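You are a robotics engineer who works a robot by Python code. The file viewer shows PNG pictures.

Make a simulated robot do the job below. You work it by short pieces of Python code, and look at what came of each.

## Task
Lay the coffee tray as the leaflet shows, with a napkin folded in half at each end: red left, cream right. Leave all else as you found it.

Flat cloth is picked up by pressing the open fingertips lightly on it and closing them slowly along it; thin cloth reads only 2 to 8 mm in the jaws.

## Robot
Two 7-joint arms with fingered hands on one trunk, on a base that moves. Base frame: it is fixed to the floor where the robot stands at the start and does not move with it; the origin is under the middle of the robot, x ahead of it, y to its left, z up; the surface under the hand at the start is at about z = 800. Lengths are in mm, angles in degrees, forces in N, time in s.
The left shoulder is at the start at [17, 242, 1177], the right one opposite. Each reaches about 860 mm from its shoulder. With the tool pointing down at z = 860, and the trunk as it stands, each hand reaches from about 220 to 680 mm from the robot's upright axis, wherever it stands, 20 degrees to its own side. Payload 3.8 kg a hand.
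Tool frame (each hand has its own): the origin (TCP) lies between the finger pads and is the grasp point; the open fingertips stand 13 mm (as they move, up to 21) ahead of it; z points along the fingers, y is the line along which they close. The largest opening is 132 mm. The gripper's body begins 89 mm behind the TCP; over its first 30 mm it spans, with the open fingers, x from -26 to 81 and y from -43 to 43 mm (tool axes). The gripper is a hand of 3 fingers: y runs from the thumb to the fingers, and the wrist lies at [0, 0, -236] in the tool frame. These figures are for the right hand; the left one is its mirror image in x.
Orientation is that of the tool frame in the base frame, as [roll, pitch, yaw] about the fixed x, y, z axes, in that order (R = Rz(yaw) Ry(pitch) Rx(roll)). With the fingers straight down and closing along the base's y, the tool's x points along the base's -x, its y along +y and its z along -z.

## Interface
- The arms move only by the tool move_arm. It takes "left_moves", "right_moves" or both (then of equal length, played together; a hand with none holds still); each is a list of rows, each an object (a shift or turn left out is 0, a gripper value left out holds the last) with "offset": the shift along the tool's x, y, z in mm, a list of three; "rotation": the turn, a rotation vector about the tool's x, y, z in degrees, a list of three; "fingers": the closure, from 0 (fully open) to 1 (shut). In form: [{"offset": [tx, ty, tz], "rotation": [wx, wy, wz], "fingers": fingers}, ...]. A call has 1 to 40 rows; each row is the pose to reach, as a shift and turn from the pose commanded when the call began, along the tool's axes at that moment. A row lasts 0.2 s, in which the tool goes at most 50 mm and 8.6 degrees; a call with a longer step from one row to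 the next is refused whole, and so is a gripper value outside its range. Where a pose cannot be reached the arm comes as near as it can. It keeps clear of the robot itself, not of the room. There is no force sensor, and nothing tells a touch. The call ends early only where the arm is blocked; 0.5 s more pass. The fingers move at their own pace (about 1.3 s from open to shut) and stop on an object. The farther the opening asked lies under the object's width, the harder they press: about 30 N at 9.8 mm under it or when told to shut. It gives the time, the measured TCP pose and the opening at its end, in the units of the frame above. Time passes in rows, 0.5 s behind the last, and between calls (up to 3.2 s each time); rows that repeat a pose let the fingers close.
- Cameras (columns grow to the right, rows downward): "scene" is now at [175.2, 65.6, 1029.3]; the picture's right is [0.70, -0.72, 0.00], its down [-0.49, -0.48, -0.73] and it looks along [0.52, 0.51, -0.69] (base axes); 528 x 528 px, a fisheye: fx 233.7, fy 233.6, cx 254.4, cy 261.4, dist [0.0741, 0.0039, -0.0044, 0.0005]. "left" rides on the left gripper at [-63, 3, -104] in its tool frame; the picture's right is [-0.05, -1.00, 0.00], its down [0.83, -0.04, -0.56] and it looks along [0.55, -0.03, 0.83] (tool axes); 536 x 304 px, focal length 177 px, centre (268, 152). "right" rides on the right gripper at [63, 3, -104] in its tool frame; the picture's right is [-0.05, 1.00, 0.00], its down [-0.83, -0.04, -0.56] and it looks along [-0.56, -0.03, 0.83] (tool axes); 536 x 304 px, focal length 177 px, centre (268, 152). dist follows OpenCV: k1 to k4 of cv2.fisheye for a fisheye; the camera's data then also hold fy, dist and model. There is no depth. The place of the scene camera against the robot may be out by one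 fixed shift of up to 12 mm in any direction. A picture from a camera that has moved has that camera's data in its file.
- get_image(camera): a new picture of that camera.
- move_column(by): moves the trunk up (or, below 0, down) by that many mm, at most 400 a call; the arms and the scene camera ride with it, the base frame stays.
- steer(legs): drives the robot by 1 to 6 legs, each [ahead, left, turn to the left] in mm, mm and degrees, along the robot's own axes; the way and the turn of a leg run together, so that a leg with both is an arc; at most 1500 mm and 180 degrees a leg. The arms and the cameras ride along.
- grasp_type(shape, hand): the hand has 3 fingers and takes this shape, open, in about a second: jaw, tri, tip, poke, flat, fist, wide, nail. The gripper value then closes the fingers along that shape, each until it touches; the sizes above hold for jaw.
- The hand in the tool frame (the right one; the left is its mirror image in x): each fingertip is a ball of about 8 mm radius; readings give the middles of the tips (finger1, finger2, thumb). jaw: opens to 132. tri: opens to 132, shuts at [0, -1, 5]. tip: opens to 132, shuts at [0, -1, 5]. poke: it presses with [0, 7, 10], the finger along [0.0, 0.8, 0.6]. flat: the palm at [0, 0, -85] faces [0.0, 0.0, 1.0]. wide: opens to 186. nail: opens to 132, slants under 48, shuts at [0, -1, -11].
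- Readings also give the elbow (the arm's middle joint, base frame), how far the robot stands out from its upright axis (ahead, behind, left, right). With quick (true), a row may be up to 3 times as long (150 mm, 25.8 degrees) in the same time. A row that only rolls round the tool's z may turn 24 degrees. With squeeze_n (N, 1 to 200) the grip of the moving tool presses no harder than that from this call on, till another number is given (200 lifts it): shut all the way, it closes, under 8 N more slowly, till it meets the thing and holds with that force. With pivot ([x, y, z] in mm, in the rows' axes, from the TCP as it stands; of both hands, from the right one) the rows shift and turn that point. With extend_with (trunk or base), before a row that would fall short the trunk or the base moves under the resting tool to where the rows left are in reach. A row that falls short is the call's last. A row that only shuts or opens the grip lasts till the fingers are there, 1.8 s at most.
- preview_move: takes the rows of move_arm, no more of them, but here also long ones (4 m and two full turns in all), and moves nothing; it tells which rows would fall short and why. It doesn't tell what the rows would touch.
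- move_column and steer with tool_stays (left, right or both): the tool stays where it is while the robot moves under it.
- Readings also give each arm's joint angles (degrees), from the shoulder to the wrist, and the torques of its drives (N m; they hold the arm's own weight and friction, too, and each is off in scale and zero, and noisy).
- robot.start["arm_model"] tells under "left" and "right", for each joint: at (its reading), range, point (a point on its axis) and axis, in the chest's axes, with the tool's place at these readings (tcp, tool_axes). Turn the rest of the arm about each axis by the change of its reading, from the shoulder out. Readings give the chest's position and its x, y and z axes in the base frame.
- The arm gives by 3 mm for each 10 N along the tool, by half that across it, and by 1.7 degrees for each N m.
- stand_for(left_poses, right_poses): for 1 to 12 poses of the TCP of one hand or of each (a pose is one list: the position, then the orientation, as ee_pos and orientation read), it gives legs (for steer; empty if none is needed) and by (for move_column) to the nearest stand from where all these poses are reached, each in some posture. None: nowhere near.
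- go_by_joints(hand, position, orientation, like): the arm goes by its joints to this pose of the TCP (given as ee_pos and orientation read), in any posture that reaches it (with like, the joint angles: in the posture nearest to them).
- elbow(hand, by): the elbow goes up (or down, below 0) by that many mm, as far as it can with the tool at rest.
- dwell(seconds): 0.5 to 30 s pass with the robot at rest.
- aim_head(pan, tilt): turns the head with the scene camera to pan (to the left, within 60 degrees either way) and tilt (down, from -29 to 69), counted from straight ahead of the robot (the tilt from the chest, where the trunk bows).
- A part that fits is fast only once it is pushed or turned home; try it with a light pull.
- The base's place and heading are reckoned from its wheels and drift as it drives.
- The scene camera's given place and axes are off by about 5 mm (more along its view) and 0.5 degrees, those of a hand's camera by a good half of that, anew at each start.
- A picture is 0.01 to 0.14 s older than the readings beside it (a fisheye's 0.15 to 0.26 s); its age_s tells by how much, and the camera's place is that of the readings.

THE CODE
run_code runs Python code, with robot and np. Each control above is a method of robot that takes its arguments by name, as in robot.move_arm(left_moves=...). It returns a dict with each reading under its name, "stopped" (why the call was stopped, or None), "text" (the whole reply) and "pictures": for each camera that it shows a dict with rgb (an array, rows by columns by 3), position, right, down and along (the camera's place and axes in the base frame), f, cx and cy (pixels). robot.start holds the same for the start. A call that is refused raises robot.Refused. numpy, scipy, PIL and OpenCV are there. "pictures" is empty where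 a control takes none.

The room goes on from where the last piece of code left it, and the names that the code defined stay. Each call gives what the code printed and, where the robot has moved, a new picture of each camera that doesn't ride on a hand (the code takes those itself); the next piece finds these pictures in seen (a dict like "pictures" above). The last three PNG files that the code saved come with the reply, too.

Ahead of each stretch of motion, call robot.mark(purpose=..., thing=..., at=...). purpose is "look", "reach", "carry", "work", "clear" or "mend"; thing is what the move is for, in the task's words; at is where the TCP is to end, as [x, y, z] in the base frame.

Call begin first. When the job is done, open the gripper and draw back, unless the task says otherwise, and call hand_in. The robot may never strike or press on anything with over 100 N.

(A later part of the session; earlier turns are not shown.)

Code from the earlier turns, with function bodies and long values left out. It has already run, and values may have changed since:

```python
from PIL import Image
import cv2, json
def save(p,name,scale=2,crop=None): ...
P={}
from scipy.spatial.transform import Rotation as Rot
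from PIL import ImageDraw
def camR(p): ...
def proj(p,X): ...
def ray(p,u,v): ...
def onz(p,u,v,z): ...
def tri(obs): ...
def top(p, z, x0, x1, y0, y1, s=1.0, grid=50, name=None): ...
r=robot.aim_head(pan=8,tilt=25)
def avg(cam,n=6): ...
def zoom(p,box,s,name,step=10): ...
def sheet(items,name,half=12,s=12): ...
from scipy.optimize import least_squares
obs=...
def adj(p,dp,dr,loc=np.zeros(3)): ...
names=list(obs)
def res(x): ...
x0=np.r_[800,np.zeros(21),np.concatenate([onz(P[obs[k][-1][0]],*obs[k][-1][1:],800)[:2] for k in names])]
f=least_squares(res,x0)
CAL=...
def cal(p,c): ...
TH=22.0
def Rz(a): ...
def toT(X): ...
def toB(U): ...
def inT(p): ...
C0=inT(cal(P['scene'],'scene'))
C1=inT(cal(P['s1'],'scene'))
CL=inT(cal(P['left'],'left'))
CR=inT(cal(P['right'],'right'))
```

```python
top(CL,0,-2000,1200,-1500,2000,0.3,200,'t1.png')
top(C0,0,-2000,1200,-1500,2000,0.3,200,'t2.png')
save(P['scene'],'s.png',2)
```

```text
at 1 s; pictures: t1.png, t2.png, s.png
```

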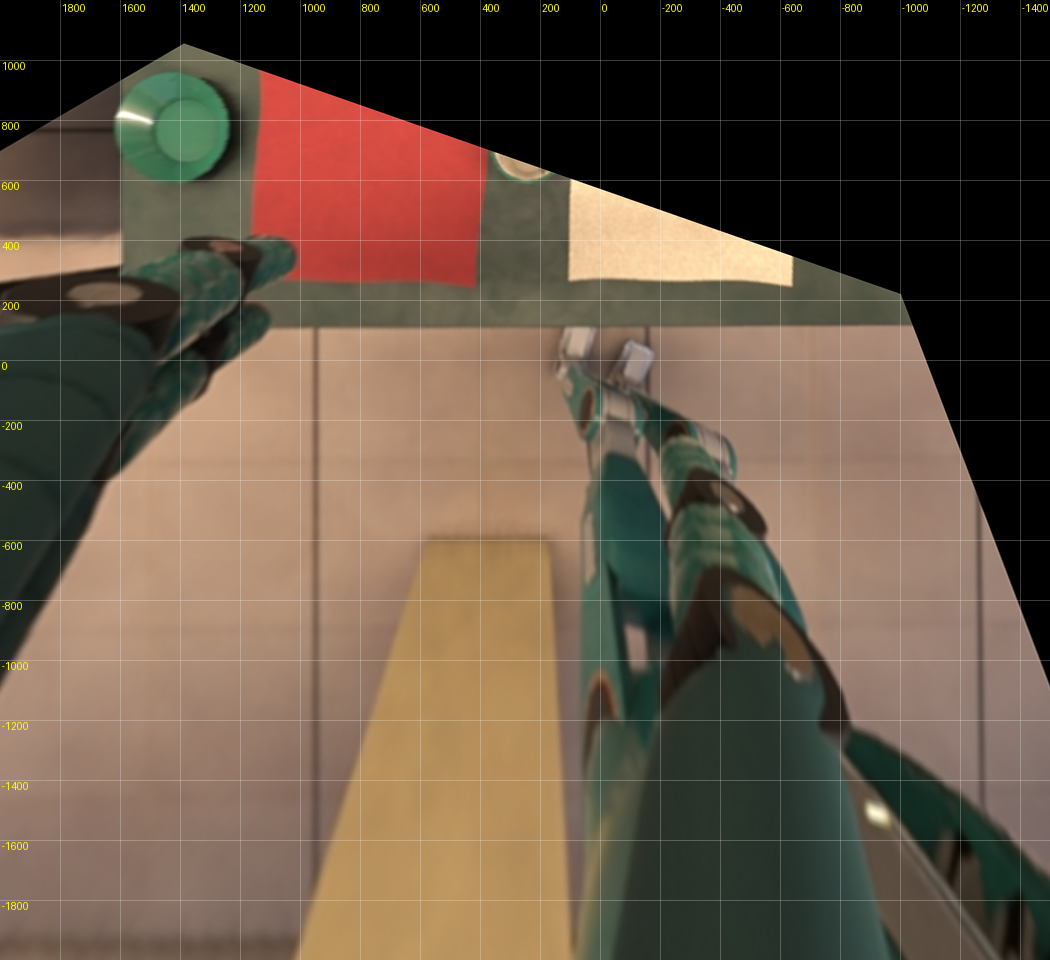

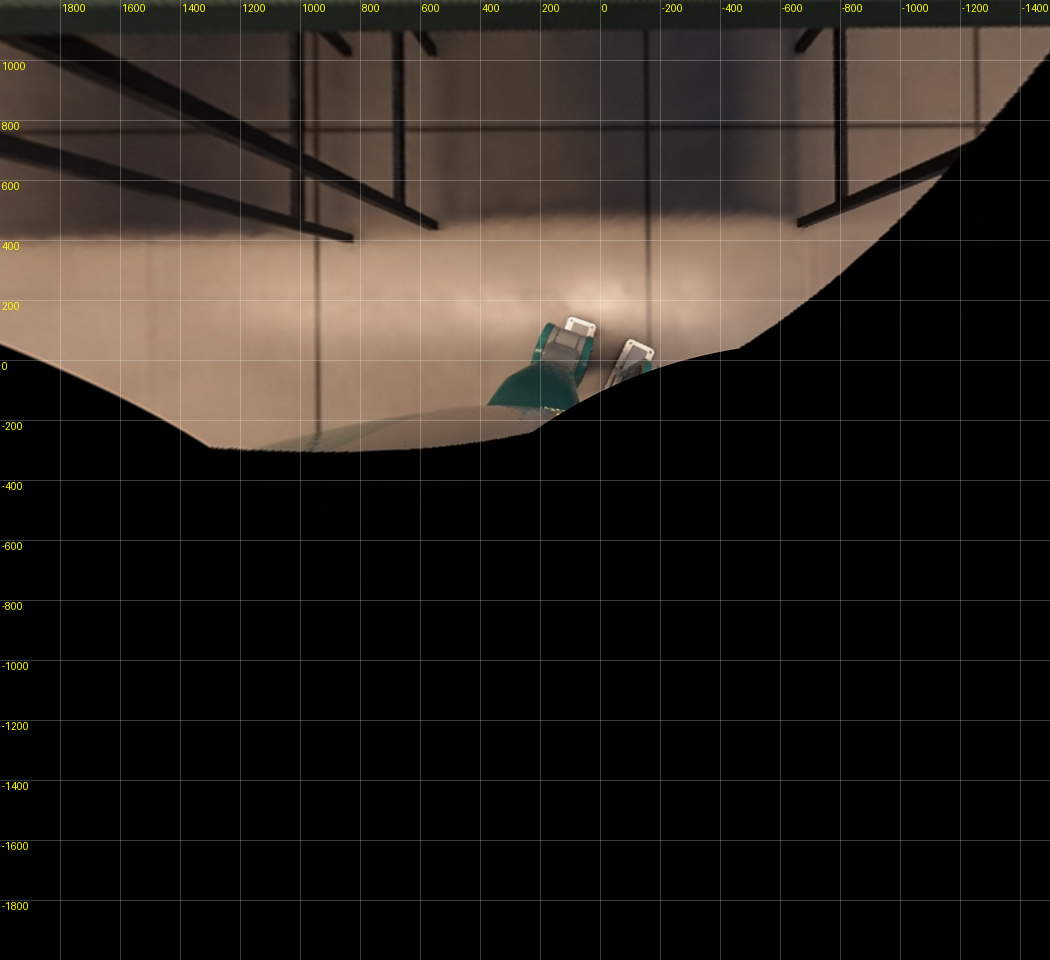

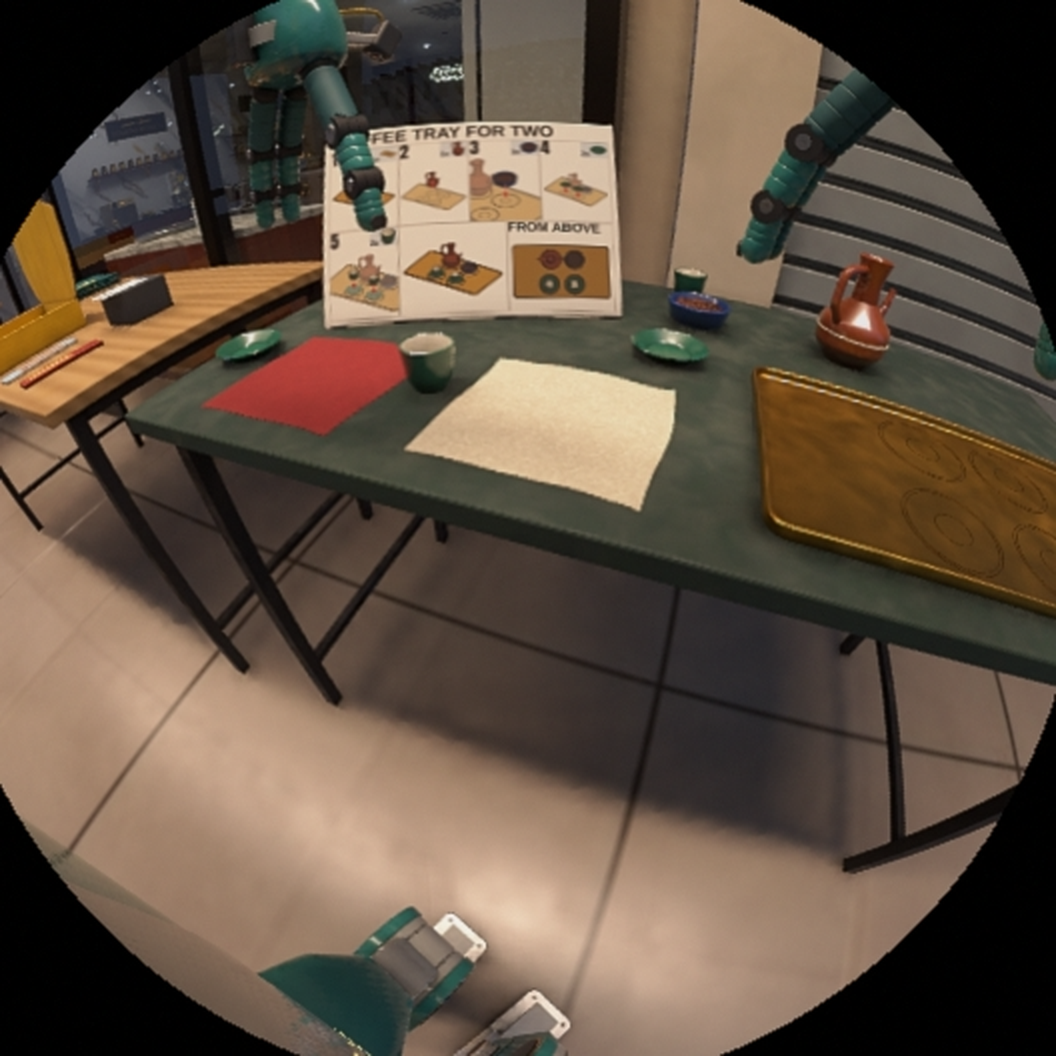

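```python
AM=robot.start['arm_model']
LAST=robot.get_image(camera='left')
print(LAST.keys())
def E2R(e): return Rot.from_euler('xyz',e,degrees=True).as_matrix()
def R2E(R): return Rot.from_matrix(R).as_euler('xyz',degrees=True)
def fk(h,q,chest_p,chest_A):
    m=AM[h]; R=np.eye(3); t=np.zeros(3); pts=[]
    for i in range(7):
        p=np.array(m['point'][i]); a=np.array(m['axis'][i]); a=a/np.linalg.norm(a)
        pts.append(R@p+t)
        Ri=Rot.from_rotvec(a*np.radians(q[i]-m['at'][i])).as_matrix()
        t=t+R@(p-Ri@p); R=R@Ri
    A=np.array(chest_A).T
    return A@(R@np.array(m['tcp'])+t)+chest_p, A@R@np.array(m['tool_axes']).T, np.array(pts)@A.T+chest_p
s=robot.start
for h in('left','right'): print(fk(h,s[h+'_joint angles'],np.array(s['chest position']),s['chest axes']))
DOWN=np.diag([-1.,1,-1])
def Rd(yaw=0): return Rz(yaw)@DOWN
def pose6(U,R): return [*map(float,toB(U)),*map(float,R2E(Rz(TH)@R))]
print(robot.stand_for(left_poses=[pose6([622,375,820],Rd()),pose6([622,375,960],Rd())],right_poses=[pose6([470,375,820],Rd()),pose6([470,375,960],Rd())]))
print(robot.stand_for(left_poses=[pose6([1020,10,840],Rd())]))
print(robot.stand_for(right_poses=[pose6([1020,10,840],Rd())]))
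# leaflet corners
for a,b in [((306,62),(124,162)),((311,158),(147,254))]:
    print(tri([(C0,*a),(C1,*b)]))
print(onz(C0,162.5,163.5,802),onz(C0,311,158,802))
```

```text
dict_keys(['stopped', 'text', 'taken', 'pictures'])
(array([329.33923486, 398.05810039, 991.36165908]), array([[-1.00001741e+00,  1.44327083e-03,  1.13871398e-03],
       [ 1.49006126e-03,  9.99999218e-01, -1.38992873e-05],
       [-1.13894364e-03, -6.89525150e-06, -1.00001832e+00]]), array([[   7.272     ,  173.        , 1175.592     ],
       [  16.48035007,  241.39860669, 1176.21861187],
       [  25.19583111,  336.59357999, 1191.00890422],
       [  74.94603806,  555.67811713, 1227.64429807],
       [ 168.36426111,  520.98656735, 1230.98437242],
       [ 329.05811873,  398.13228425, 1227.63764328],
       [ 329.17099688,  398.11499376, 1172.70844838]]))
(array([434.5570836 ,  59.98308173, 990.60308144]), array([[-9.99956020e-01, -5.84767839e-04,  1.08681142e-03],
       [-6.07968940e-04,  9.99999509e-01, -9.39094953e-04],
       [-1.08619063e-03, -9.64194499e-04, -9.99955883e-01]]), array([[   7.272     , -174.8       , 1175.592     ],
       [  30.57188675, -236.79896333, 1195.11244405],
       [ 127.0243443 , -242.82960895, 1199.45176952],
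       [ 353.80487799, -227.36693129, 1210.87206746],
       [ 399.34616627, -138.83546814, 1216.8088915 ],
       [ 434.30777491,   60.18685244, 1226.90917712],
       [ 434.36727587,   60.16273208, 1171.97990104]]))
{'stopped': None, 'text': 'legs: [[150.0, 300.0, 0.0]]\nby: 0.0', 'legs': [[150.0, 300.0, 0.0]], 'by': 0.0, 'pictures': {}}
{'stopped': None, 'text': 'legs: [[300.0, 0.0, 0.0], [0.0, 0.0, -30.0]]\nby: -100.0', 'legs': [[300.0, 0.0, 0.0], [0.0, 0.0, -30.0]], 'by': -100.0, 'pictures': {}}
{'stopped': None, 'text': 'legs: [[225.0, 225.0, 0.0], [0.0, 0.0, 60.0]]\nby: -100.0', 'legs': [[225.0, 225.0, 0.0], [0.0, 0.0, 60.0]], 'by': -100.0, 'pictures': {}}
(array([ 984.40562215,  148.41901253, 1066.99449172]), [array([0.1, 0.2]), array([-0.1, -0.2])])
(array([826.24152516,  82.45163245, 811.03997042]), [array([0. , 0.1]), array([-0. , -0.1])])
[676.35854864 476.07466936 802.        ] [854.30189024  86.5924566  802.        ]
at 1 s; pictures: scene
```

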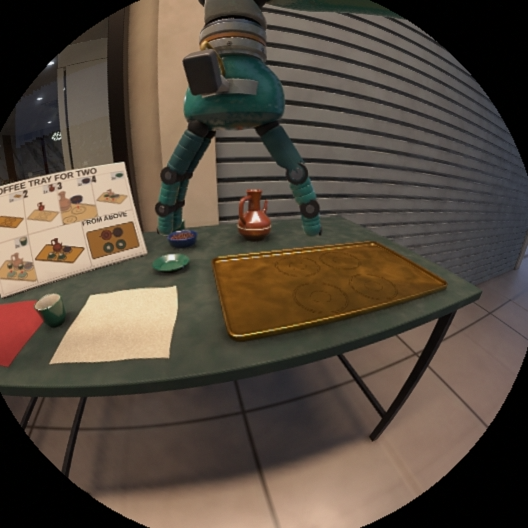

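```python
ST=dict(r)   # last readings
COR=np.zeros(3) # du,dv,dtheta : true table frame = Rz(dth)@odomT+(du,dv)
def RT(): return Rz(COR[2]-TH)
def toT(X): return np.asarray(X,float)@RT().T+[COR[0],COR[1],0]
def toB(U): return (np.asarray(U,float)-[COR[0],COR[1],0])@RT()
def inT(p):
    q=dict(p); q['position']=toT(p['position'])
    for k in('right','down','along'): q[k]=RT()@p[k]
    return q
def cal(p,c):
    dp,dr,loc=CAL[c]; hd=p.get('heading',0)
    return adj(p,Rz(hd)@dp,dr,loc)
def pose6(U,R): return [*map(float,toB(U)),*map(float,R2E(RT().T@R))]
CMD={}; GR={'left':0.,'right':0.}
def sync(hs=('left','right')):
    for h in hs: CMD[h]=(np.array(ST[h+'_ee_pos'],float),E2R(ST[h+'_orientation']))
sync()
def cur(h): return toT(CMD[h][0]),RT()@CMD[h][1]
def meas(h): return toT(ST[h+'_ee_pos']),RT()@E2R(ST[h+'_orientation'])
def rows(h,seq):
    p0,R0=CMD[h]; out=[]
    for U,R,g in seq:
        d={'offset':[float(x) for x in R0.T@(toB(U)-p0)],'rotation':[float(x) for x in Rot.from_matrix(R0.T@RT().T@R).as_rotvec(degrees=True)]}
        if g is not None: d['fingers']=float(np.clip(g,0,1))
        out.append(d)
    return out
def show(hs=('left','right')):
    print('t',ST['time'],'stopped',ST['stopped'],'base',ST['robot x, y, heading'],'chest',ST['chest position'])
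    for h in hs:
        U,R=meas(h); Uc,Rc=cur(h)
        print(h,'T',U.round(1),'err',(U-Uc).round(1),'rot err',Rot.from_matrix(R@Rc.T).as_rotvec(degrees=True).round(1),'w',ST[h+'_gripper_width'],'tips',ST[h+'_fingertips'])
        print('   q',ST[h+'_joint angles'],'tau',ST[h+'_joint torques'],'elbow',toT(ST[h+'_elbow']).round())
def play(left=None,right=None,**kw):
    global ST
    a={}; seqs={h:s for h,s in(('left',left),('right',right)) if s}
    n=max(len(s) for s in seqs.values())
    for h in seqs: seqs[h]=list(seqs[h])+[seqs[h][-1]]*(n-len(seqs[h]))
    for h in seqs: a[h+'_moves']=rows(h,seqs[h])
    ST=robot.move_arm(**a,**kw)
    for h,s in seqs.items():
        CMD[h]=(toB(s[-1][0]),RT().T@s[-1][1])
        for x in s:
            if x[2] is not None: GR[h]=x[2]
    if ST['stopped']: print('STOPPED',ST['text']); 
    show(tuple(seqs)); return ST
def prev(left=None,right=None):
    a={}; seqs={h:s for h,s in(('left',left),('right',right)) if s}
    n=max(len(s) for s in seqs.values())
    for h in seqs: a[h+'_moves']=rows(h,list(seqs[h])+[seqs[h][-1]]*(n-len(seqs[h])))
    print(robot.preview_move(**a)['text'])
from scipy.spatial.transform import Slerp
def path(h,wps,v=42,w=7.5,n=None,g=None,grange=(0,1),rad=40,start=None,ease=True):
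    """wps: list of (U,R); rounded corners; eased speed"""
    U0,R0=start or cur(h); Us=[U0]+[np.array(x[0],float) for x in wps]; Rs=[R0]+[x[1] for x in wps]
    L=[0]
    for i in range(1,len(Us)):
        ang=np.degrees(Rot.from_matrix(Rs[i]@Rs[i-1].T).magnitude())
        L.append(L[-1]+max(np.linalg.norm(Us[i]-Us[i-1]),ang*v/w,1e-3))
    L=np.array(L); Us=np.array(Us); sl=Slerp(L,Rot.from_matrix(Rs))
    def pos(s): return np.array([np.interp(s,L,Us[:,k]) for k in range(3)])
    if n is None: n=max(2,int(np.ceil(L[-1]/v))+(2 if ease else 0))
    wt=np.ones(n)
    if ease and n>=4: wt[0]=.4; wt[1]=.8; wt[-2]=.7; wt[-1]=.3
    ss=np.minimum(np.cumsum(wt)/wt.sum()*L[-1],L[-1]); out=[]
    for i,s_ in enumerate(ss):
        rr=min(rad,s_,L[-1]-s_); U=np.mean([pos(s_+x) for x in np.linspace(-rr,rr,11)],0)
        gg=None
        if g is not None and (i+1)/n>grange[0]: gg=g
        out.append((U,sl(s_).as_matrix(),gg))
    return out
def both(wl,wr,gl=None,gr=None,**kw):
    n=max(len(path('left',wl,**kw)),len(path('right',wr,**kw)))
    kw=dict(kw); kw['n']=n
    return dict(left=path('left',wl,g=gl,**kw),right=path('right',wr,g=gr,**kw))
def G(wd): return 1-wd/132
def drive(u,v,head=None,**kw):
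    """drive so the robot's axis is at table (u,v); head = heading in table frame"""
    global ST
    x,y,hd=ST['robot x, y, heading']; tgt=toB([u,v,0]); d=Rz(hd).T@(tgt-[x,y,0])
    turn=0 if head is None else head+TH-COR[2]-hd
    if abs(turn)>1e-3:
        a=np.radians(turn); V=np.array([[np.sin(a),np.cos(a)-1],[1-np.cos(a),np.sin(a)]])/a; d[:2]=np.linalg.solve(V,d[:2])
    ST=robot.steer(legs=[[float(d[0]),float(d[1]),float(turn)]],**kw); sync()
    print('leg',d.round(),turn,'stopped',ST['stopped'],'axis T',axisT().round(1)); 
def axisT():
    x,y,hd=ST['robot x, y, heading']; U=toT([x,y,0]); return np.array([U[0],U[1],hd-TH+COR[2]])
RAW={}
def snap(tag,cams=('scene','left','right'),n=4):
    out=[]
    for c in cams:
        p=avg(c,n); p['heading']=ST['robot x, y, heading'][2]; p['cam']=c; p['cor']=COR.copy(); RAW[tag+c[0]]=p; out.append(inT(cal(p,c)))
    return out
def mark(purpose,thing,U): robot.mark(purpose=purpose,thing=thing,at=[float(round(x)) for x in toB(U)])
print(axisT())
stand=np.array([77,467,0.]); off=stand-[*axisT()[:2],0]
for z in (960,815):
    prev(left=[(np.array([622,375,z])-off,Rd(),G(50))],right=[(np.array([470,375,z])-off,Rd(),G(50))])
```

```text
[ -1.23906662   1.47129668 -21.8       ]
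every row is in reach
left fingertips at the last pose, as now bent (base frame): [[521.0, 191.0, 955.0], [499.0, 182.0, 955.0], [566.0, 49.0, 956.0]]
right fingertips at the last pose, as now bent (base frame): [[359.0, 126.0, 954.0], [381.0, 135.0, 954.0], [426.0, -8.0, 955.0]]
every row is in reach
left fingertips at the last pose, as now bent (base frame): [[521.0, 191.0, 810.0], [499.0, 182.0, 810.0], [566.0, 48.0, 811.0]]
right fingertips at the last pose, as now bent (base frame): [[359.0, 126.0, 809.0], [381.0, 135.0, 809.0], [426.0, -8.0, 810.0]]
at 1 s; pictures: scene
```

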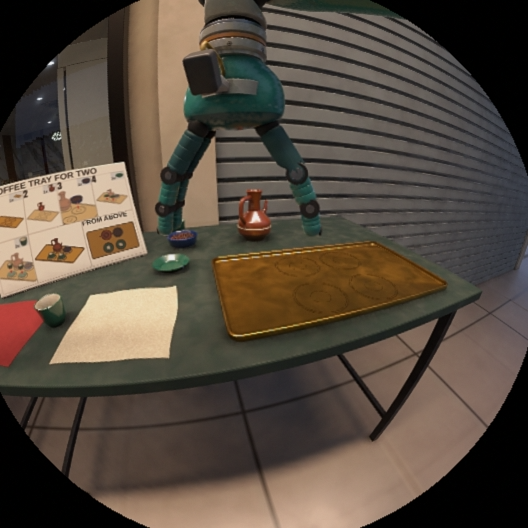

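```python
mark('reach','red napkin',[622,375,940])
play(**both([(np.array([622,375,940])-off,Rd())],[(np.array([470,375,940])-off,Rd())],gl=G(56),gr=G(56)))
A=snap('a'); STa=dict(ST)
drive(77,467)
show()
B=snap('b')
save(B[1],'l.png',2); save(B[2],'r.png',2)
```

```text
t 4.1 stopped None base [-1.7, 0.9, 0.2] chest [-12.8, -0.8, 1178.8]
left T [543.1 -90.6 939.8] err [-0.6 -0.  -0.2] rot err [ 0.   0.2 -0.4] w 55.9 tips [[-12.0, 35.4, 5.0], [13.2, 36.0, 4.7], [0.4, -37.7, 3.9]]
   q [80.5, 37.4, -55.1, 76.7, -103.1, 99.2, -16.4] tau [25.46, 4.89, 6.66, 1.52, -0.02, -0.07, 0.01] elbow [ 435.  185. 1133.]
right T [392.1 -91.1 939.2] err [ 0.4 -0.6 -0.8] rot err [ 0.  -0.2  0.1] w 55.7 tips [[11.9, 36.3, 5.0], [-11.9, 35.5, 4.7], [0.0, -37.2, 4.0]]
   q [94.7, 23.6, -73.7, 92.1, 87.5, -88.9, -24.7] tau [15.86, 3.31, 5.76, -0.39, -0.03, -0.26, -0.19] elbow [ 238. -347. 1184.]
leg [-100.  461.    0.] 0 stopped None axis T [ 86.5 465.7 -22.8]
t 8.8 stopped None base [-94.3, 464.2, -0.8] chest [-111.2, 462.0, 1180.5]
left T [624.3 366.6 939.7] err [0. 0. 0.] rot err [0. 0. 0.] w 55.9 tips [[-12.0, 35.4, 5.0], [13.2, 36.0, 4.7], [0.4, -37.7, 3.9]]
   q [80.4, 37.5, -55.1, 76.9, -103.2, 99.2, -16.3] tau [26.73, 4.11, 6.5, 1.22, 0.02, 0.06, -0.05] elbow [ 521.  644. 1137.]
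right T [475.  368.6 939.3] err [0. 0. 0.] rot err [0. 0. 0.] w 55.7 tips [[11.9, 36.3, 5.0], [-11.9, 35.5, 4.7], [0.0, -37.2, 4.0]]
   q [94.7, 23.6, -73.7, 92.0, 87.5, -88.9, -24.8] tau [15.86, 3.44, 5.78, -0.09, -0.03, -0.25, -0.15] elbow [ 319.  114. 1181.]
at 9 s; pictures: scene, l.png, r.png
```

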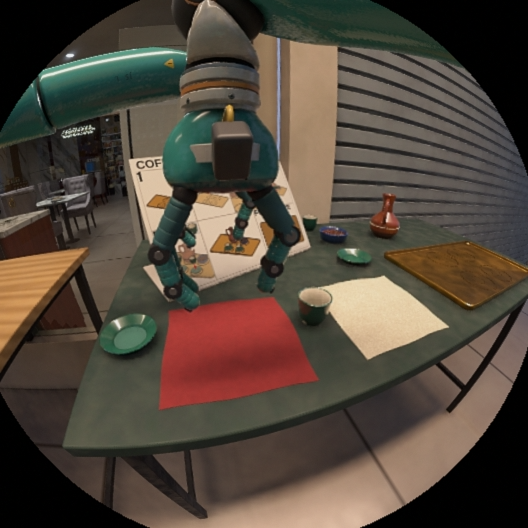

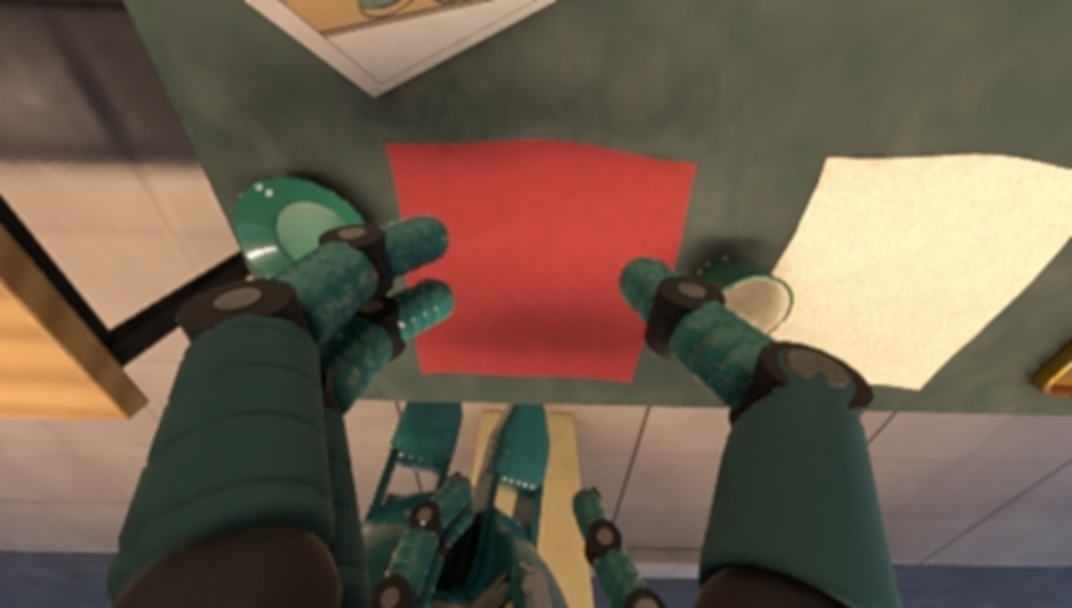

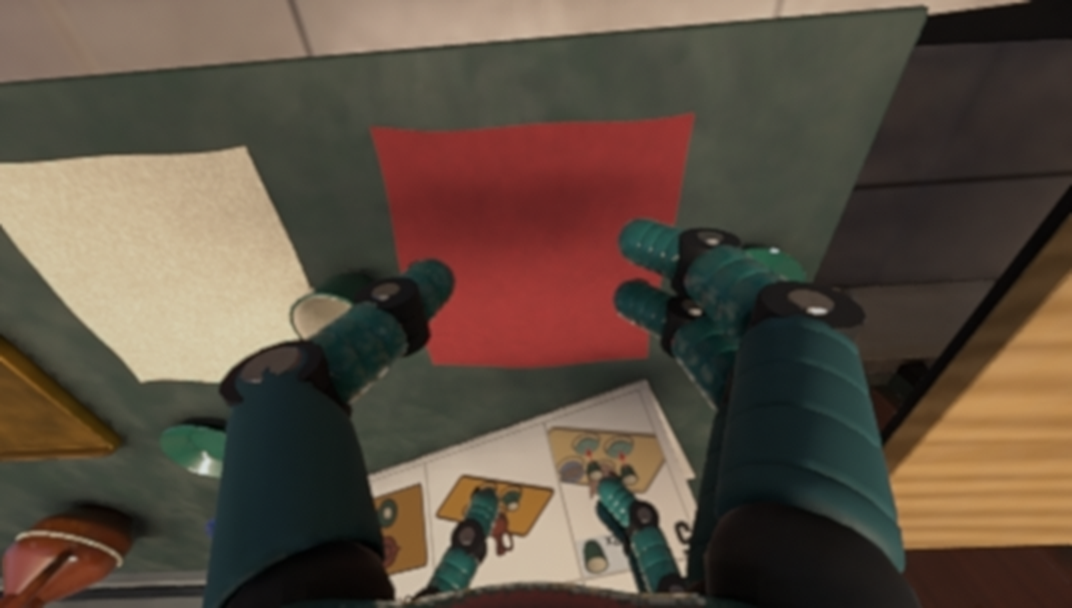

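```python
def corner(p,u,v,kind,rad=7):
    """sub-pixel corner of a napkin: two lines fitted to the colour edge near (u,v)"""
    im=p['rgb'].astype(np.float32); S=8; u0=int(round(u)); v0=int(round(v)); H=rad+4
    pad=cv2.copyMakeBorder(im,H,H,H,H,cv2.BORDER_REPLICATE)[v0:v0+2*H+1,u0:u0+2*H+1]
    ch=pad[...,0] 
    big=cv2.resize(ch,None,fx=S,fy=S,interpolation=cv2.INTER_CUBIC)
    lo,hi=np.percentile(ch,[25,95]); m=(big>(lo+hi)/2).astype(np.uint8)
    cs,_=cv2.findContours(m,cv2.RETR_EXTERNAL,cv2.CHAIN_APPROX_NONE); c=max(cs,key=len)[:,0,:].astype(float)
    c=(c+.5)/S-.5+[u0-H,v0-H]; q=np.array([u,v],float)
    for it in range(3):
        d=np.linalg.norm(c-q,axis=1); i=d.argmin(); cc=np.roll(c,-i,0); dd=np.roll(d,-i); n=len(cc); Ls=[]
        for idx in(np.arange(0,min(n//2,S*rad*2)),np.arange(n-min(n//2,S*rad*2),n)):
            k=idx[(dd[idx]>2)&(dd[idx]<rad)]; pts=cc[k]; mu=pts.mean(0); nrm=np.linalg.svd(pts-mu)[2][1]; Ls.append((nrm,nrm@mu))
        q=np.linalg.solve([Ls[0][0],Ls[1][0]],[Ls[0][1],Ls[1][1]])
    return q
G0={'bl':{'rBL':(193.5,71.5),'rBR':(347.5,81.5),'rFL':(210,186),'rFR':(315.5,191),'cBL':(413,78),'cFR':(459.5,194)},
'br':{'rFR':(185,63),'rFL':(347,56.5),'rBR':(216.5,182),'rBL':(323,178.5),'cFL':(122.5,73),'cBR':(70,190)},
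'bs':{'rFL':(159.5,408),'rFR':(318,380),'rBL':(169,310),'rBR':(273,297),'cFL':(367,358),'cFR':(448,326),'cBR':(385,276)}}
OB={}
for t,dct in G0.items():
    for k,(u,v) in dct.items():
        q=corner(RAW[t],u,v,k[0]); OB.setdefault(k,[]).append((t,*q)); print(t,k,q.round(1),(q-[u,v]).round(1))
save(A[1],'l.png',2); save(A[2],'r.png',2); save(A[0],'s.png',2)
```

```text
bl rBL [192.5  71.6] [-1.   0.1]
bl rBR [347.9  81.4] [ 0.4 -0.1]
bl rFL [209.9 186.5] [-0.1  0.5]
bl rFR [315.  191.4] [-0.5  0.4]
bl cBL [412.8  78.2] [-0.2  0.2]
bl cFR [459.2 194.5] [-0.3  0.5]
br rFR [184.4  63.1] [-0.6  0.1]
br rFL [346.9  55.8] [-0.1 -0.7]
br rBR [216.1 181.8] [-0.4 -0.2]
br rBL [323.2 178.3] [ 0.2 -0.2]
br cFL [121.9  72.5] [-0.6 -0.5]
br cBR [ 69.7 190.5] [-0.3  0.5]
bs rFL [158.6 409.5] [-0.9  1.5]
bs rFR [318.7 379.6] [ 0.7 -0.4]
bs rBL [168.5 310.6] [-0.5  0.6]
bs rBR [272.8 296.6] [-0.2 -0.4]
bs cFL [367.4 359.7] [0.4 1.7]
bs cFR [449.  326.6] [1.  0.6]
bs cBR [383.5 275.3] [-1.5 -0.7]
at 9 s; pictures: l.png, r.png, s.png
```

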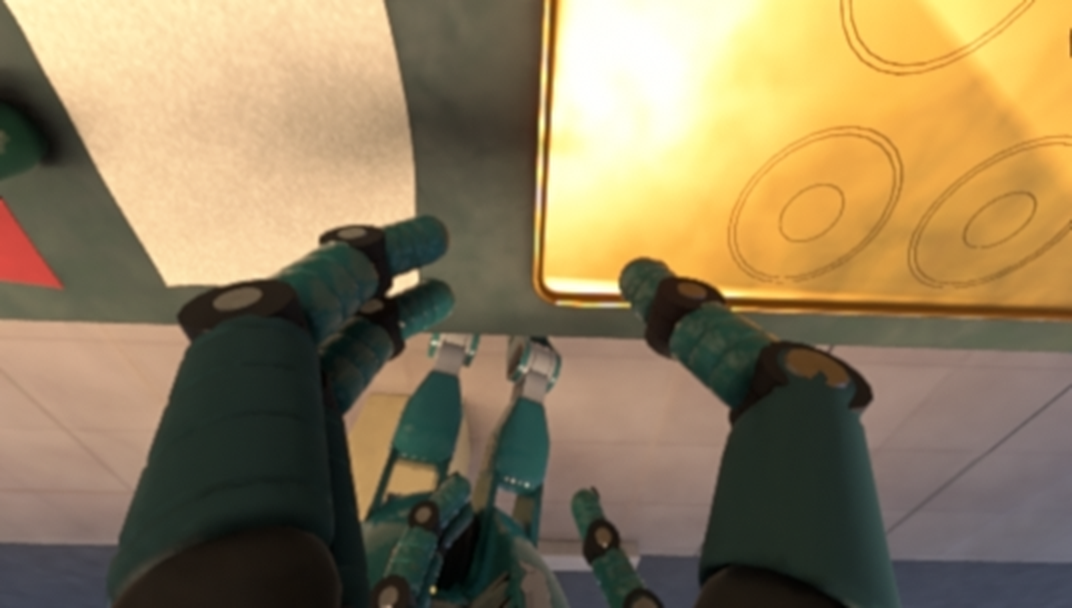

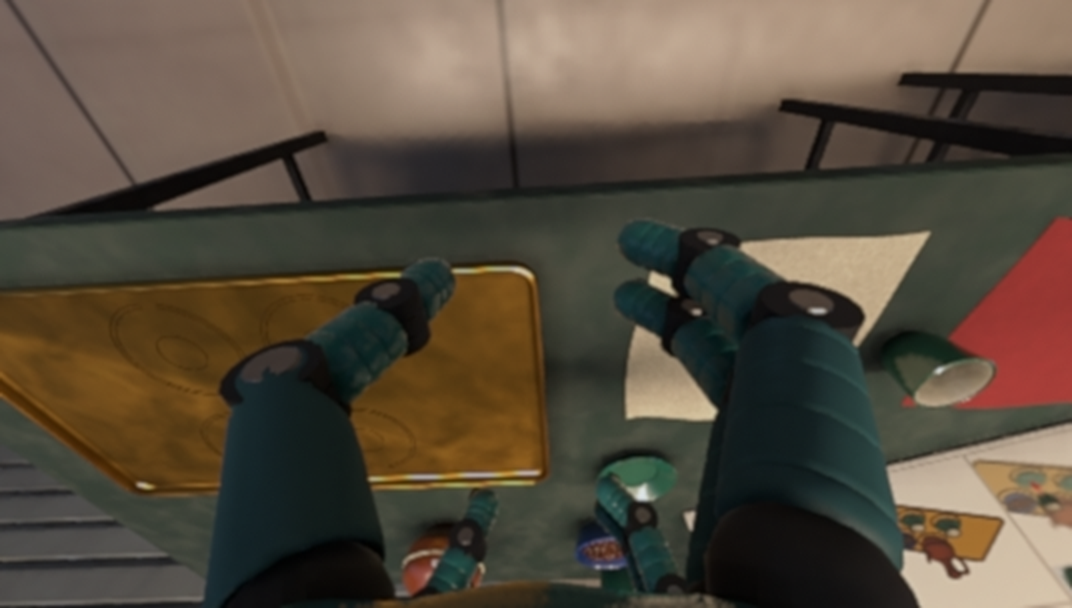

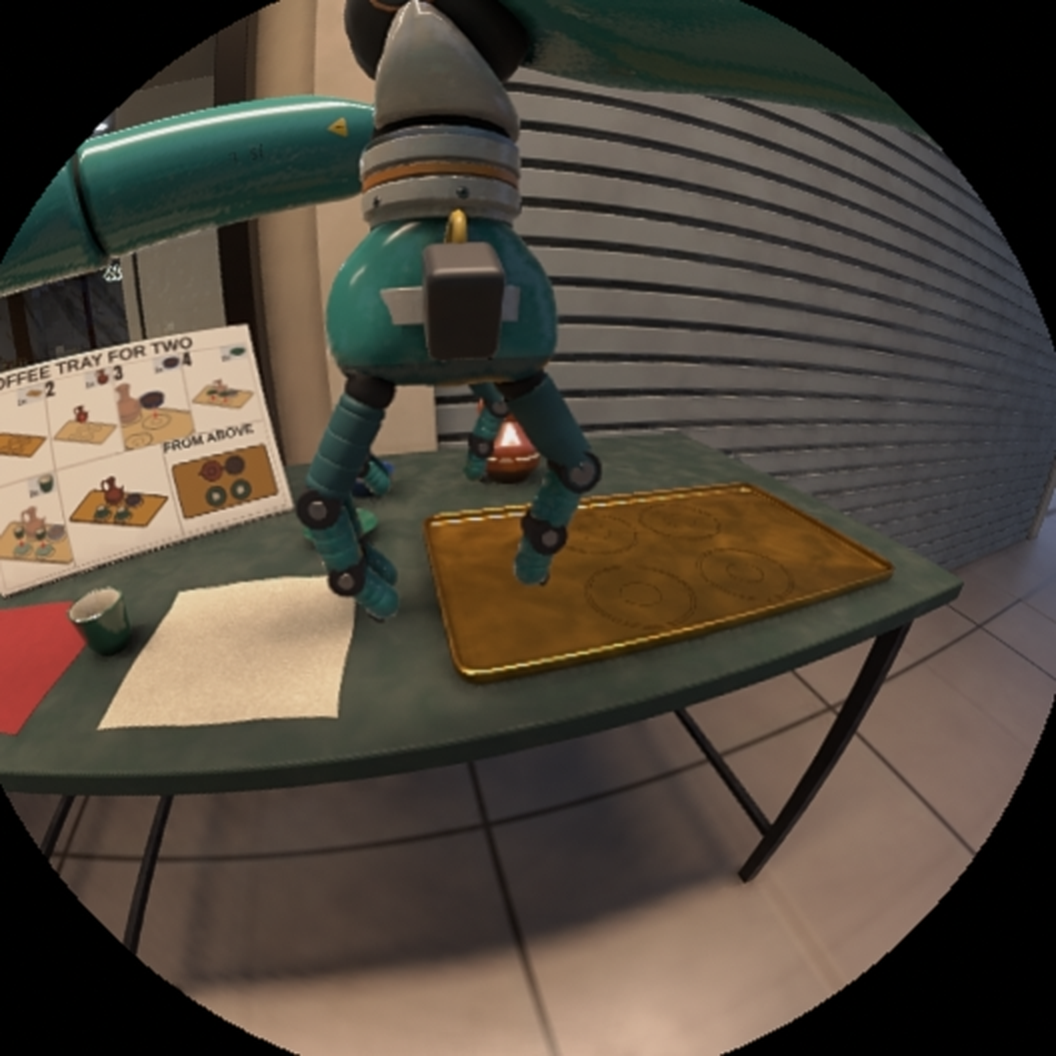

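```python
for t,c,key in(('0s','scene','scene'),('1s','scene','s1'),('0l','left','left'),('0r','right','right')):
    p=dict(P[key]); p['heading']=0.2; p['cam']=c; p['cor']=np.zeros(3); RAW[t]=p
mp={'scene':'0s','s1':'1s','left':'0l','right':'0r'}
for k,o in obs.items():
    for c,u,v in o:
        try: q=corner(RAW[mp[c]],u,v,k[0])
        except Exception as e: q=np.array([u,v])
        if np.linalg.norm(q-[u,v])>1.5: q=np.array([u,v])
        OB.setdefault(k,[]).append((mp[c],*q))
for t,dct in {'al':{'cFL':(82.5,142.5),'rFR':(31.5,144)},'ar':{'cFL':(465,115.5),'cBR':(312.5,208.5),'rFR':(529.5,108.5)}}.items():
    for k,(u,v) in dct.items():
        try: q=corner(RAW[t],u,v,k[0],5)
        except Exception: q=np.array([u,v])
        print(t,k,(q-[u,v]).round(1)); OB[k].append((t,*q))
names=list(OB)
def mkcam(t,x,cor):
    p=RAW[t]; c=p['cam']; S=x[1:4]
    a={'scene':(Rz(p['heading'])@S,x[7:10],x[4:7]),'left':(0,x[13:16],x[10:13]),'right':(0,x[19:22],x[16:19])}[c]
    q=adj(p,*a); R=Rz(cor[2]-TH); q['position']=R@q['position']+[cor[0],cor[1],0]
    for k in('right','down','along'): q[k]=R@q[k]
    return q
def res(x,verbose=False):
    z=x[0]; cb=x[22:25]; pts=x[25:].reshape(-1,2); out=[]
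    C={t:mkcam(t,x,cb if t[0]=='b' else np.zeros(3)) for t in RAW}
    for k,xy in zip(names,pts):
        for t,u,v in OB[k]:
            e=proj(C[t],[*xy,z])-[u,v]; out+=list(e/0.5)
            if verbose: print(k,t,e.round(1))
    out+=list(x[1:4]/6)+list(x[4:7]/[3,3,5])+list(x[7:10]/.5)+list(x[10:13]/[2,2,3])+list(x[13:16]/.3)+list(x[16:19]/[2,2,3])+list(x[19:22]/.3)+list(cb/[20,20,2])
    return np.array(out)
x0=np.r_[802,np.zeros(24),np.concatenate([onz(mkcam(OB[k][0][0],np.zeros(25),np.zeros(3)),*OB[k][0][1:],802)[:2] for k in names])]
f=least_squares(res,x0,loss='soft_l1'); res(f.x,True); np.set_printoptions(suppress=True,linewidth=150)
print(f.x[:25].round(2),f.cost); print(np.sqrt(np.diag(np.linalg.inv(f.jac.T@f.jac)))[:25].round(1))
PT=dict(zip(names,f.x[25:].reshape(-1,2).round(1))); print(PT)
```

```text
al cFL [0.9 0.5]
al rFR [-0.4  0.2]
ar cFL [ 0.4 -0.6]
ar cBR [0.3 0.9]
ar rFR [-0.9 -0.4]
rBL bl [-0.4  0.3]
rBL br [-0.2  0.1]
rBL bs [ 0.2 -0.3]
rBR bl [-0.1  0. ]
rBR br [0.1 0.2]
rBR bs [0.2 0.1]
rFL bl [0.2 0.2]
rFL br [ 0.1 -0. ]
rFL bs [-0.1 -0.1]
rFR bl [-0.1 -0.5]
rFR br [ 0.2 -0.2]
rFR bs [-0.5  0.1]
rFR 0s [-0.3  0.2]
rFR 1s [0.4 0.4]
rFR 0l [0.1 0.1]
rFR al [ 0.3 -0.1]
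rFR ar [-0.5  0.1]
cBL bl [1.2 0.2]
cBL 0s [ 0.2 -0.5]
cBL 1s [-0.4 -0. ]
cBL 0r [ 0.7 -0.1]
cFR bl [-0.1 -0.1]
cFR bs [ 0.5 -0.1]
cFR 0s [-0.   0.2]
cFR 1s [-0.1  0. ]
cFR 0l [-0.2 -0.1]
cFR 0r [-0.1  0.4]
cFL br [-0.9 -0.2]
cFL bs [-0.  -0.4]
cFL 0s [-0.  -0.3]
cFL 1s [-0.3 -0. ]
cFL 0l [0.2 0.1]
cFL al [-0.4 -0.2]
cFL ar [0.2 0.2]
cBR br [0.6 0.1]
cBR bs [-0.6  0.3]
cBR 0s [0.2 0.5]
cBR 1s [0.7 0.2]
cBR 0r [-0.  -0.1]
cBR ar [-0.  -0.5]
[802.62  -0.11  -5.45  -3.39  -2.3    4.62   0.12  -0.37   0.19   0.45   0.54   2.89   6.86   0.05   0.06   0.09   0.81   1.37   0.56   0.13   0.12
   0.28   5.78   1.93   0.55] 18.6792729264818
[2.7 2.6 2.6 4.6 2.4 3.9 2.5 0.2 0.2 0.1 1.2 2.1 2.4 0.2 0.1 0.1 1.4 2.  2.4 0.2 0.1 0.1 1.2 1.7 0.2]
{'rBL': array([638.3, 467.3]), 'rBR': array([635. , 271.5]), 'rFL': array([441. , 472.9]), 'rFR': array([437.6, 276.2]), 'cBL': array([642. , 188.9]), 'cFR': array([439.,  -4.]), 'cFL': array([443.5, 193.6]), 'cBR': array([640.1,  -9.2])}
at 9 s; pictures: none, as the robot has not moved
```

```python
def setcal(x):
    CAL['scene']=(x[1:4].copy(),x[7:10].copy(),x[4:7].copy()); CAL['left']=(np.zeros(3),x[13:16].copy(),x[10:13].copy()); CAL['right']=(np.zeros(3),x[19:22].copy(),x[16:19].copy())
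setcal(f.x); COR[:]=f.x[22:25]; XC=f.x[:22].copy(); ZT=802.6
def cam(t,cor=None): return mkcam(t,XC,RAW[t]['cor'] if cor is None else cor)
for t in('bs','bl','br'): RAW[t]['cor']=COR.copy()
ims=[top(cam(t),ZT,410,690,230,510,2,20) for t in('bl','br')]
def hcat(ims,name):
    S=Image.new('RGB',(sum(i.width+4 for i in ims),max(i.height for i in ims))); x=0
    for i in ims: S.paste(i,(x,0)); x+=i.width+4
    S.save(name); return S
hcat(ims,'a.png')
def tipsT(h,st=None):
    st=st or ST; U=toT(st[h+'_ee_pos']); R=RT()@E2R(st[h+'_orientation']); return np.array(st[h+'_fingertips'])@R.T+U
def ball(d,p,X,r,box,s,col='yellow'):
    a=X-p['position']; D=np.linalg.norm(a); a/=D; e1=np.cross(a,[.3,.5,.8]); e1/=np.linalg.norm(e1); e2=np.cross(a,e1); rr=r/np.sqrt(1-(r/D)**2)
    t=np.linspace(0,2*np.pi,25)[:,None]; uv=(proj(p,X+rr*(np.cos(t)*e1+np.sin(t)*e2))-box[:2]+.5)*s
    if np.isfinite(uv).all(): d.line([tuple(x) for x in uv],fill=col)
for t,nm in(('bl','b.png'),('br','c.png')):
    p=cam(t); box=(180,90,360,280); im=zoom(p,box,5,None,0); d=ImageDraw.Draw(im)
    for h in('left','right'):
        for X in tipsT(h): ball(d,p,X,8,np.array(box),5)
    im.save(nm)
```

```text
at 9 s; pictures: a.png, b.png, c.png
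```

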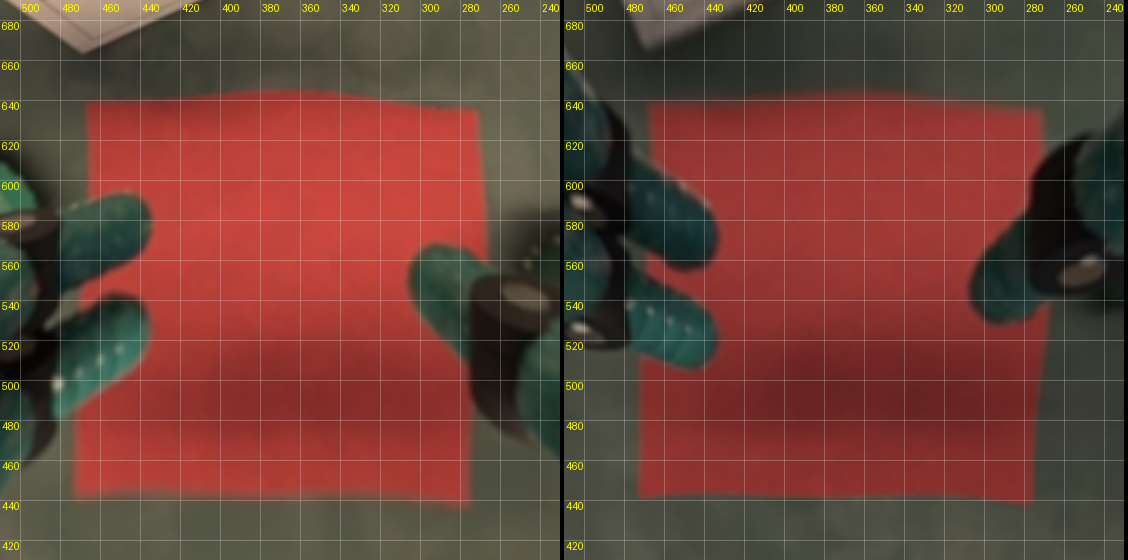

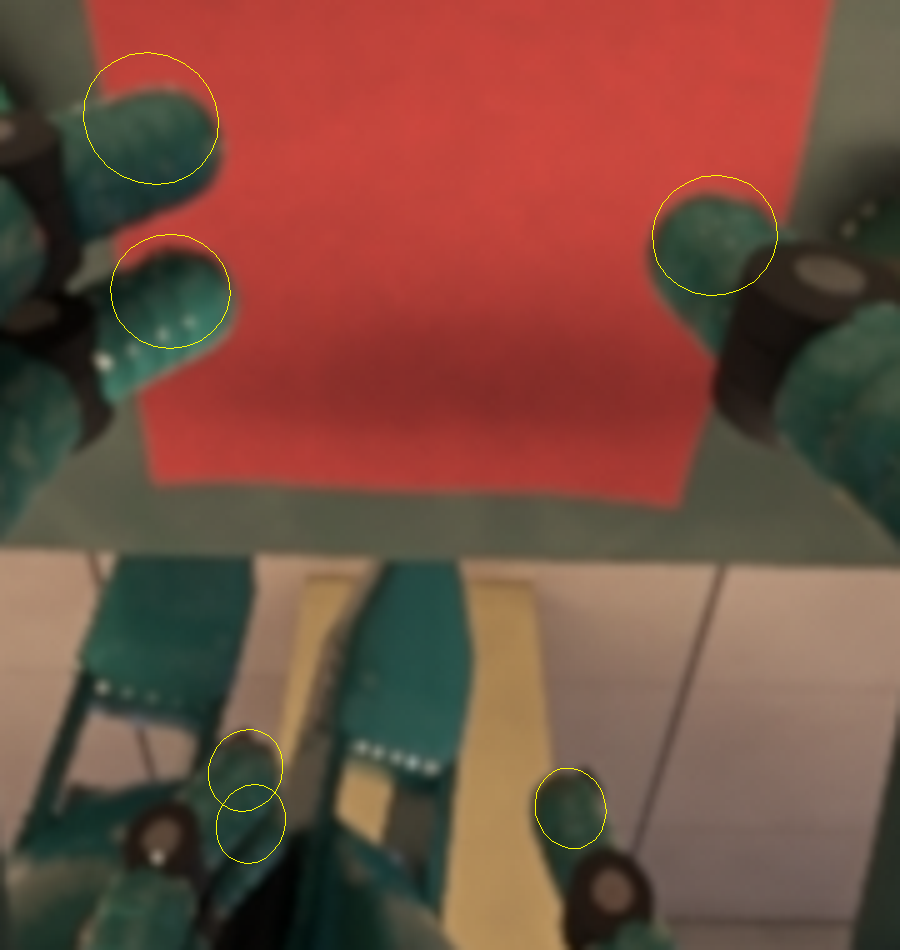

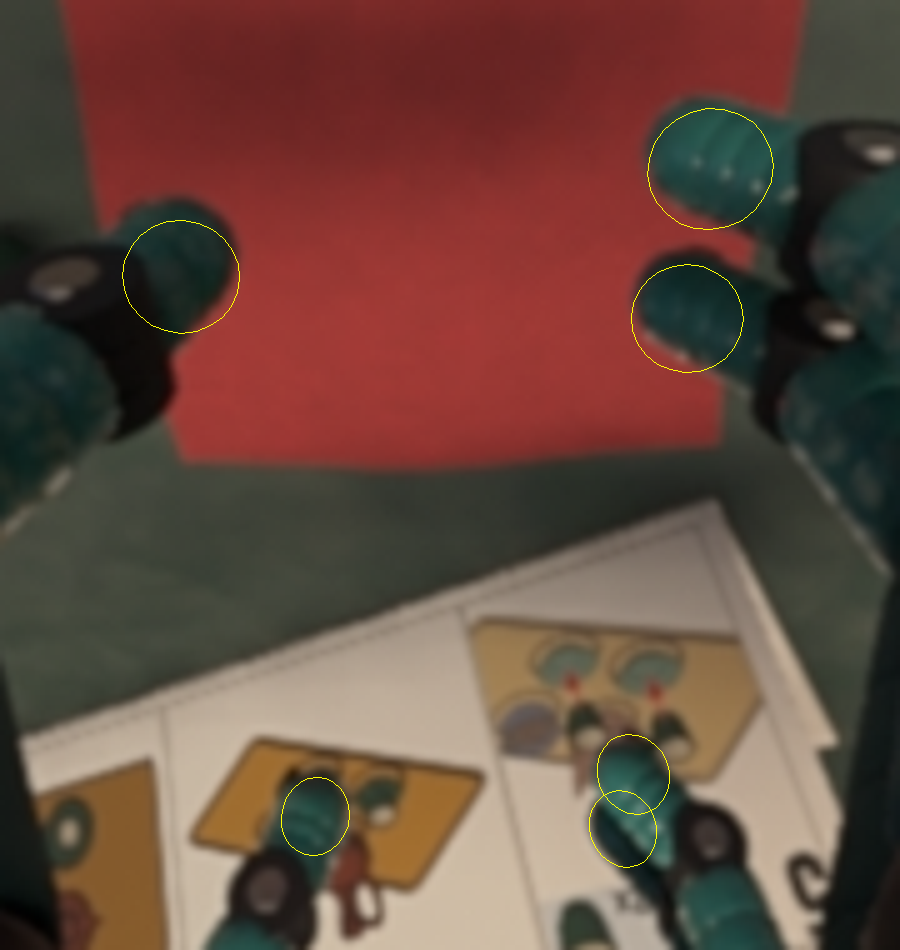

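```python
STb=dict(ST)
for t,h in(('bl','left'),('br','right')):
    p=RAW[t]; R=E2R(ST[h+'_orientation']); print(R.T@(p['position']-ST[h+'_ee_pos']),(R.T@camR(p)).T.round(3))
def tipsB(h,st): return np.array(st[h+'_fingertips'])@E2R(st[h+'_orientation']).T+st[h+'_ee_pos']
TL=tipsB('left',ST); TR=tipsB('right',ST)
TO=[('bl',TL[0],212.1,119.3),('bl',TL[1],215.5,150.5),('bl',TL[2],321.1,139.9),('bl',TR[2],293.1,251.9),('bl',TR[1],228.5,244.5),
('br',TR[0],320.5,120.1),('br',TR[1],317.1,149.5),('br',TR[2],215.1,140.1),('br',TL[2],242.5,252.5),('br',TL[1],305.1,244.5)]
def res2(x,verbose=False):
    out=list(res(x)); cb=x[22:25]
    for t,X,u,v in TO:
        e=proj(mkcam(t,x,cb),Rz(cb[2]-TH)@X+[cb[0],cb[1],0])-[u,v]; out+=list(e/1.0)
        if verbose: print(t,e.round(1))
    return np.array(out)
f2=least_squares(res2,f.x,loss='soft_l1'); rr=res2(f2.x,True); print(f2.x[:25].round(2),f2.cost,np.abs(rr[:80]).max()); print(np.sqrt(np.diag(np.linalg.inv(f2.jac.T@f2.jac)))[:25].round(1))
PT=dict(zip(names,f2.x[25:].reshape(-1,2).round(1))); print(PT)
```

```text
[ -61.14483288    2.38069397 -104.10687638] [[-0.05  -0.999 -0.   ]
 [ 0.83  -0.041 -0.557]
 [ 0.556 -0.028  0.831]]
[  65.07034245    2.04979987 -103.41372662] [[-0.052  0.999 -0.001]
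 [-0.829 -0.044 -0.557]
 [-0.557 -0.028  0.83 ]]
bl [-0.9 -2.1]
bl [-0.7  0.2]
bl [0.8 0.1]
bl [ 0.4 -0. ]
bl [ 0.7 -0.1]
br [ 0.8 -0.6]
br [-0.5  0.5]
br [-0.3  1.3]
br [-0.4 -1. ]
br [ 0.9 -1.6]
[803.03   2.9   -4.57  -2.74  -2.49   5.35  -0.09  -0.36   0.18   0.44   0.18   0.61   5.34  -0.03   0.11   0.07   1.3    3.97   1.88   0.23   0.09
   0.26   5.42   1.6    0.51] 25.942313149311282 2.5231257644448988
[0.7 1.9 2.3 4.3 2.4 3.9 2.5 0.2 0.2 0.1 0.5 0.6 0.7 0.2 0.1 0.1 0.5 0.8 0.8 0.2 0.1 0.1 1.  1.7 0.2]
{'rBL': array([640.5, 466.6]), 'rBR': array([637.2, 271. ]), 'rFL': array([443.4, 472.3]), 'rFR': array([439.9, 275.7]), 'cBL': array([644.3, 188.4]), 'cFR': array([441.4,  -4.4]), 'cFL': array([445.8, 193.3]), 'cBR': array([642. ,  -9.6])}
at 9 s; pictures: none, as the robot has not moved
```

```python
setcal(f2.x); COR[:]=f2.x[22:25]; XC=f2.x[:22].copy(); ZT=803.0
for t in('bs','bl','br'): RAW[t]['cor']=COR.copy()
Rn=Rd(-1.5); pf=np.array([623,368.5,0]); pn=np.array([469,373,0]); Z=np.array([0,0,1.])
mark('reach','red napkin',pf+814*Z)
m=both([(pf+822*Z,Rn)],[(pn+822*Z,Rn)],gl=G(48),gr=G(48),v=35)
for z in(818,815.5,814): m['left'].append((pf+z*Z,Rn,None)); m['right'].append((pn+z*Z,Rn,None))
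play(**m)
C=snap('c',n=2); save(C[1],'l.png',2); save(C[2],'r.png',2)
```

```text
t 10.9 stopped None base [-94.4, 464.4, -0.8] chest [-110.9, 462.1, 1179.4]
left T [622.2 367.3 814.7] err [-0.8 -1.2  0.7] rot err [ 0.   0.2 -0.2] w 47.6 tips [[-11.8, 32.0, 5.1], [12.1, 31.6, 4.7], [-0.4, -32.7, 4.3]]
   q [72.1, 32.0, -61.4, 70.1, -110.0, 86.9, -20.2] tau [25.2, 3.01, 5.56, 1.34, 0.17, 0.03, -0.05] elbow [ 502.  641. 1078.]
right T [467.  374.  814.6] err [-2.   1.   0.6] rot err [ 0.2 -0.1 -0.1] w 48.0 tips [[11.8, 30.5, 4.6], [-12.1, 31.4, 5.0], [-0.4, -33.6, 4.6]]
   q [83.7, 19.6, -81.5, 88.0, 76.2, -80.0, -24.5] tau [13.52, 1.59, 4.04, 0.27, -0.13, -0.17, -0.18] elbow [ 316.  123. 1109.]
at 11 s; pictures: scene, l.png, r.png
```

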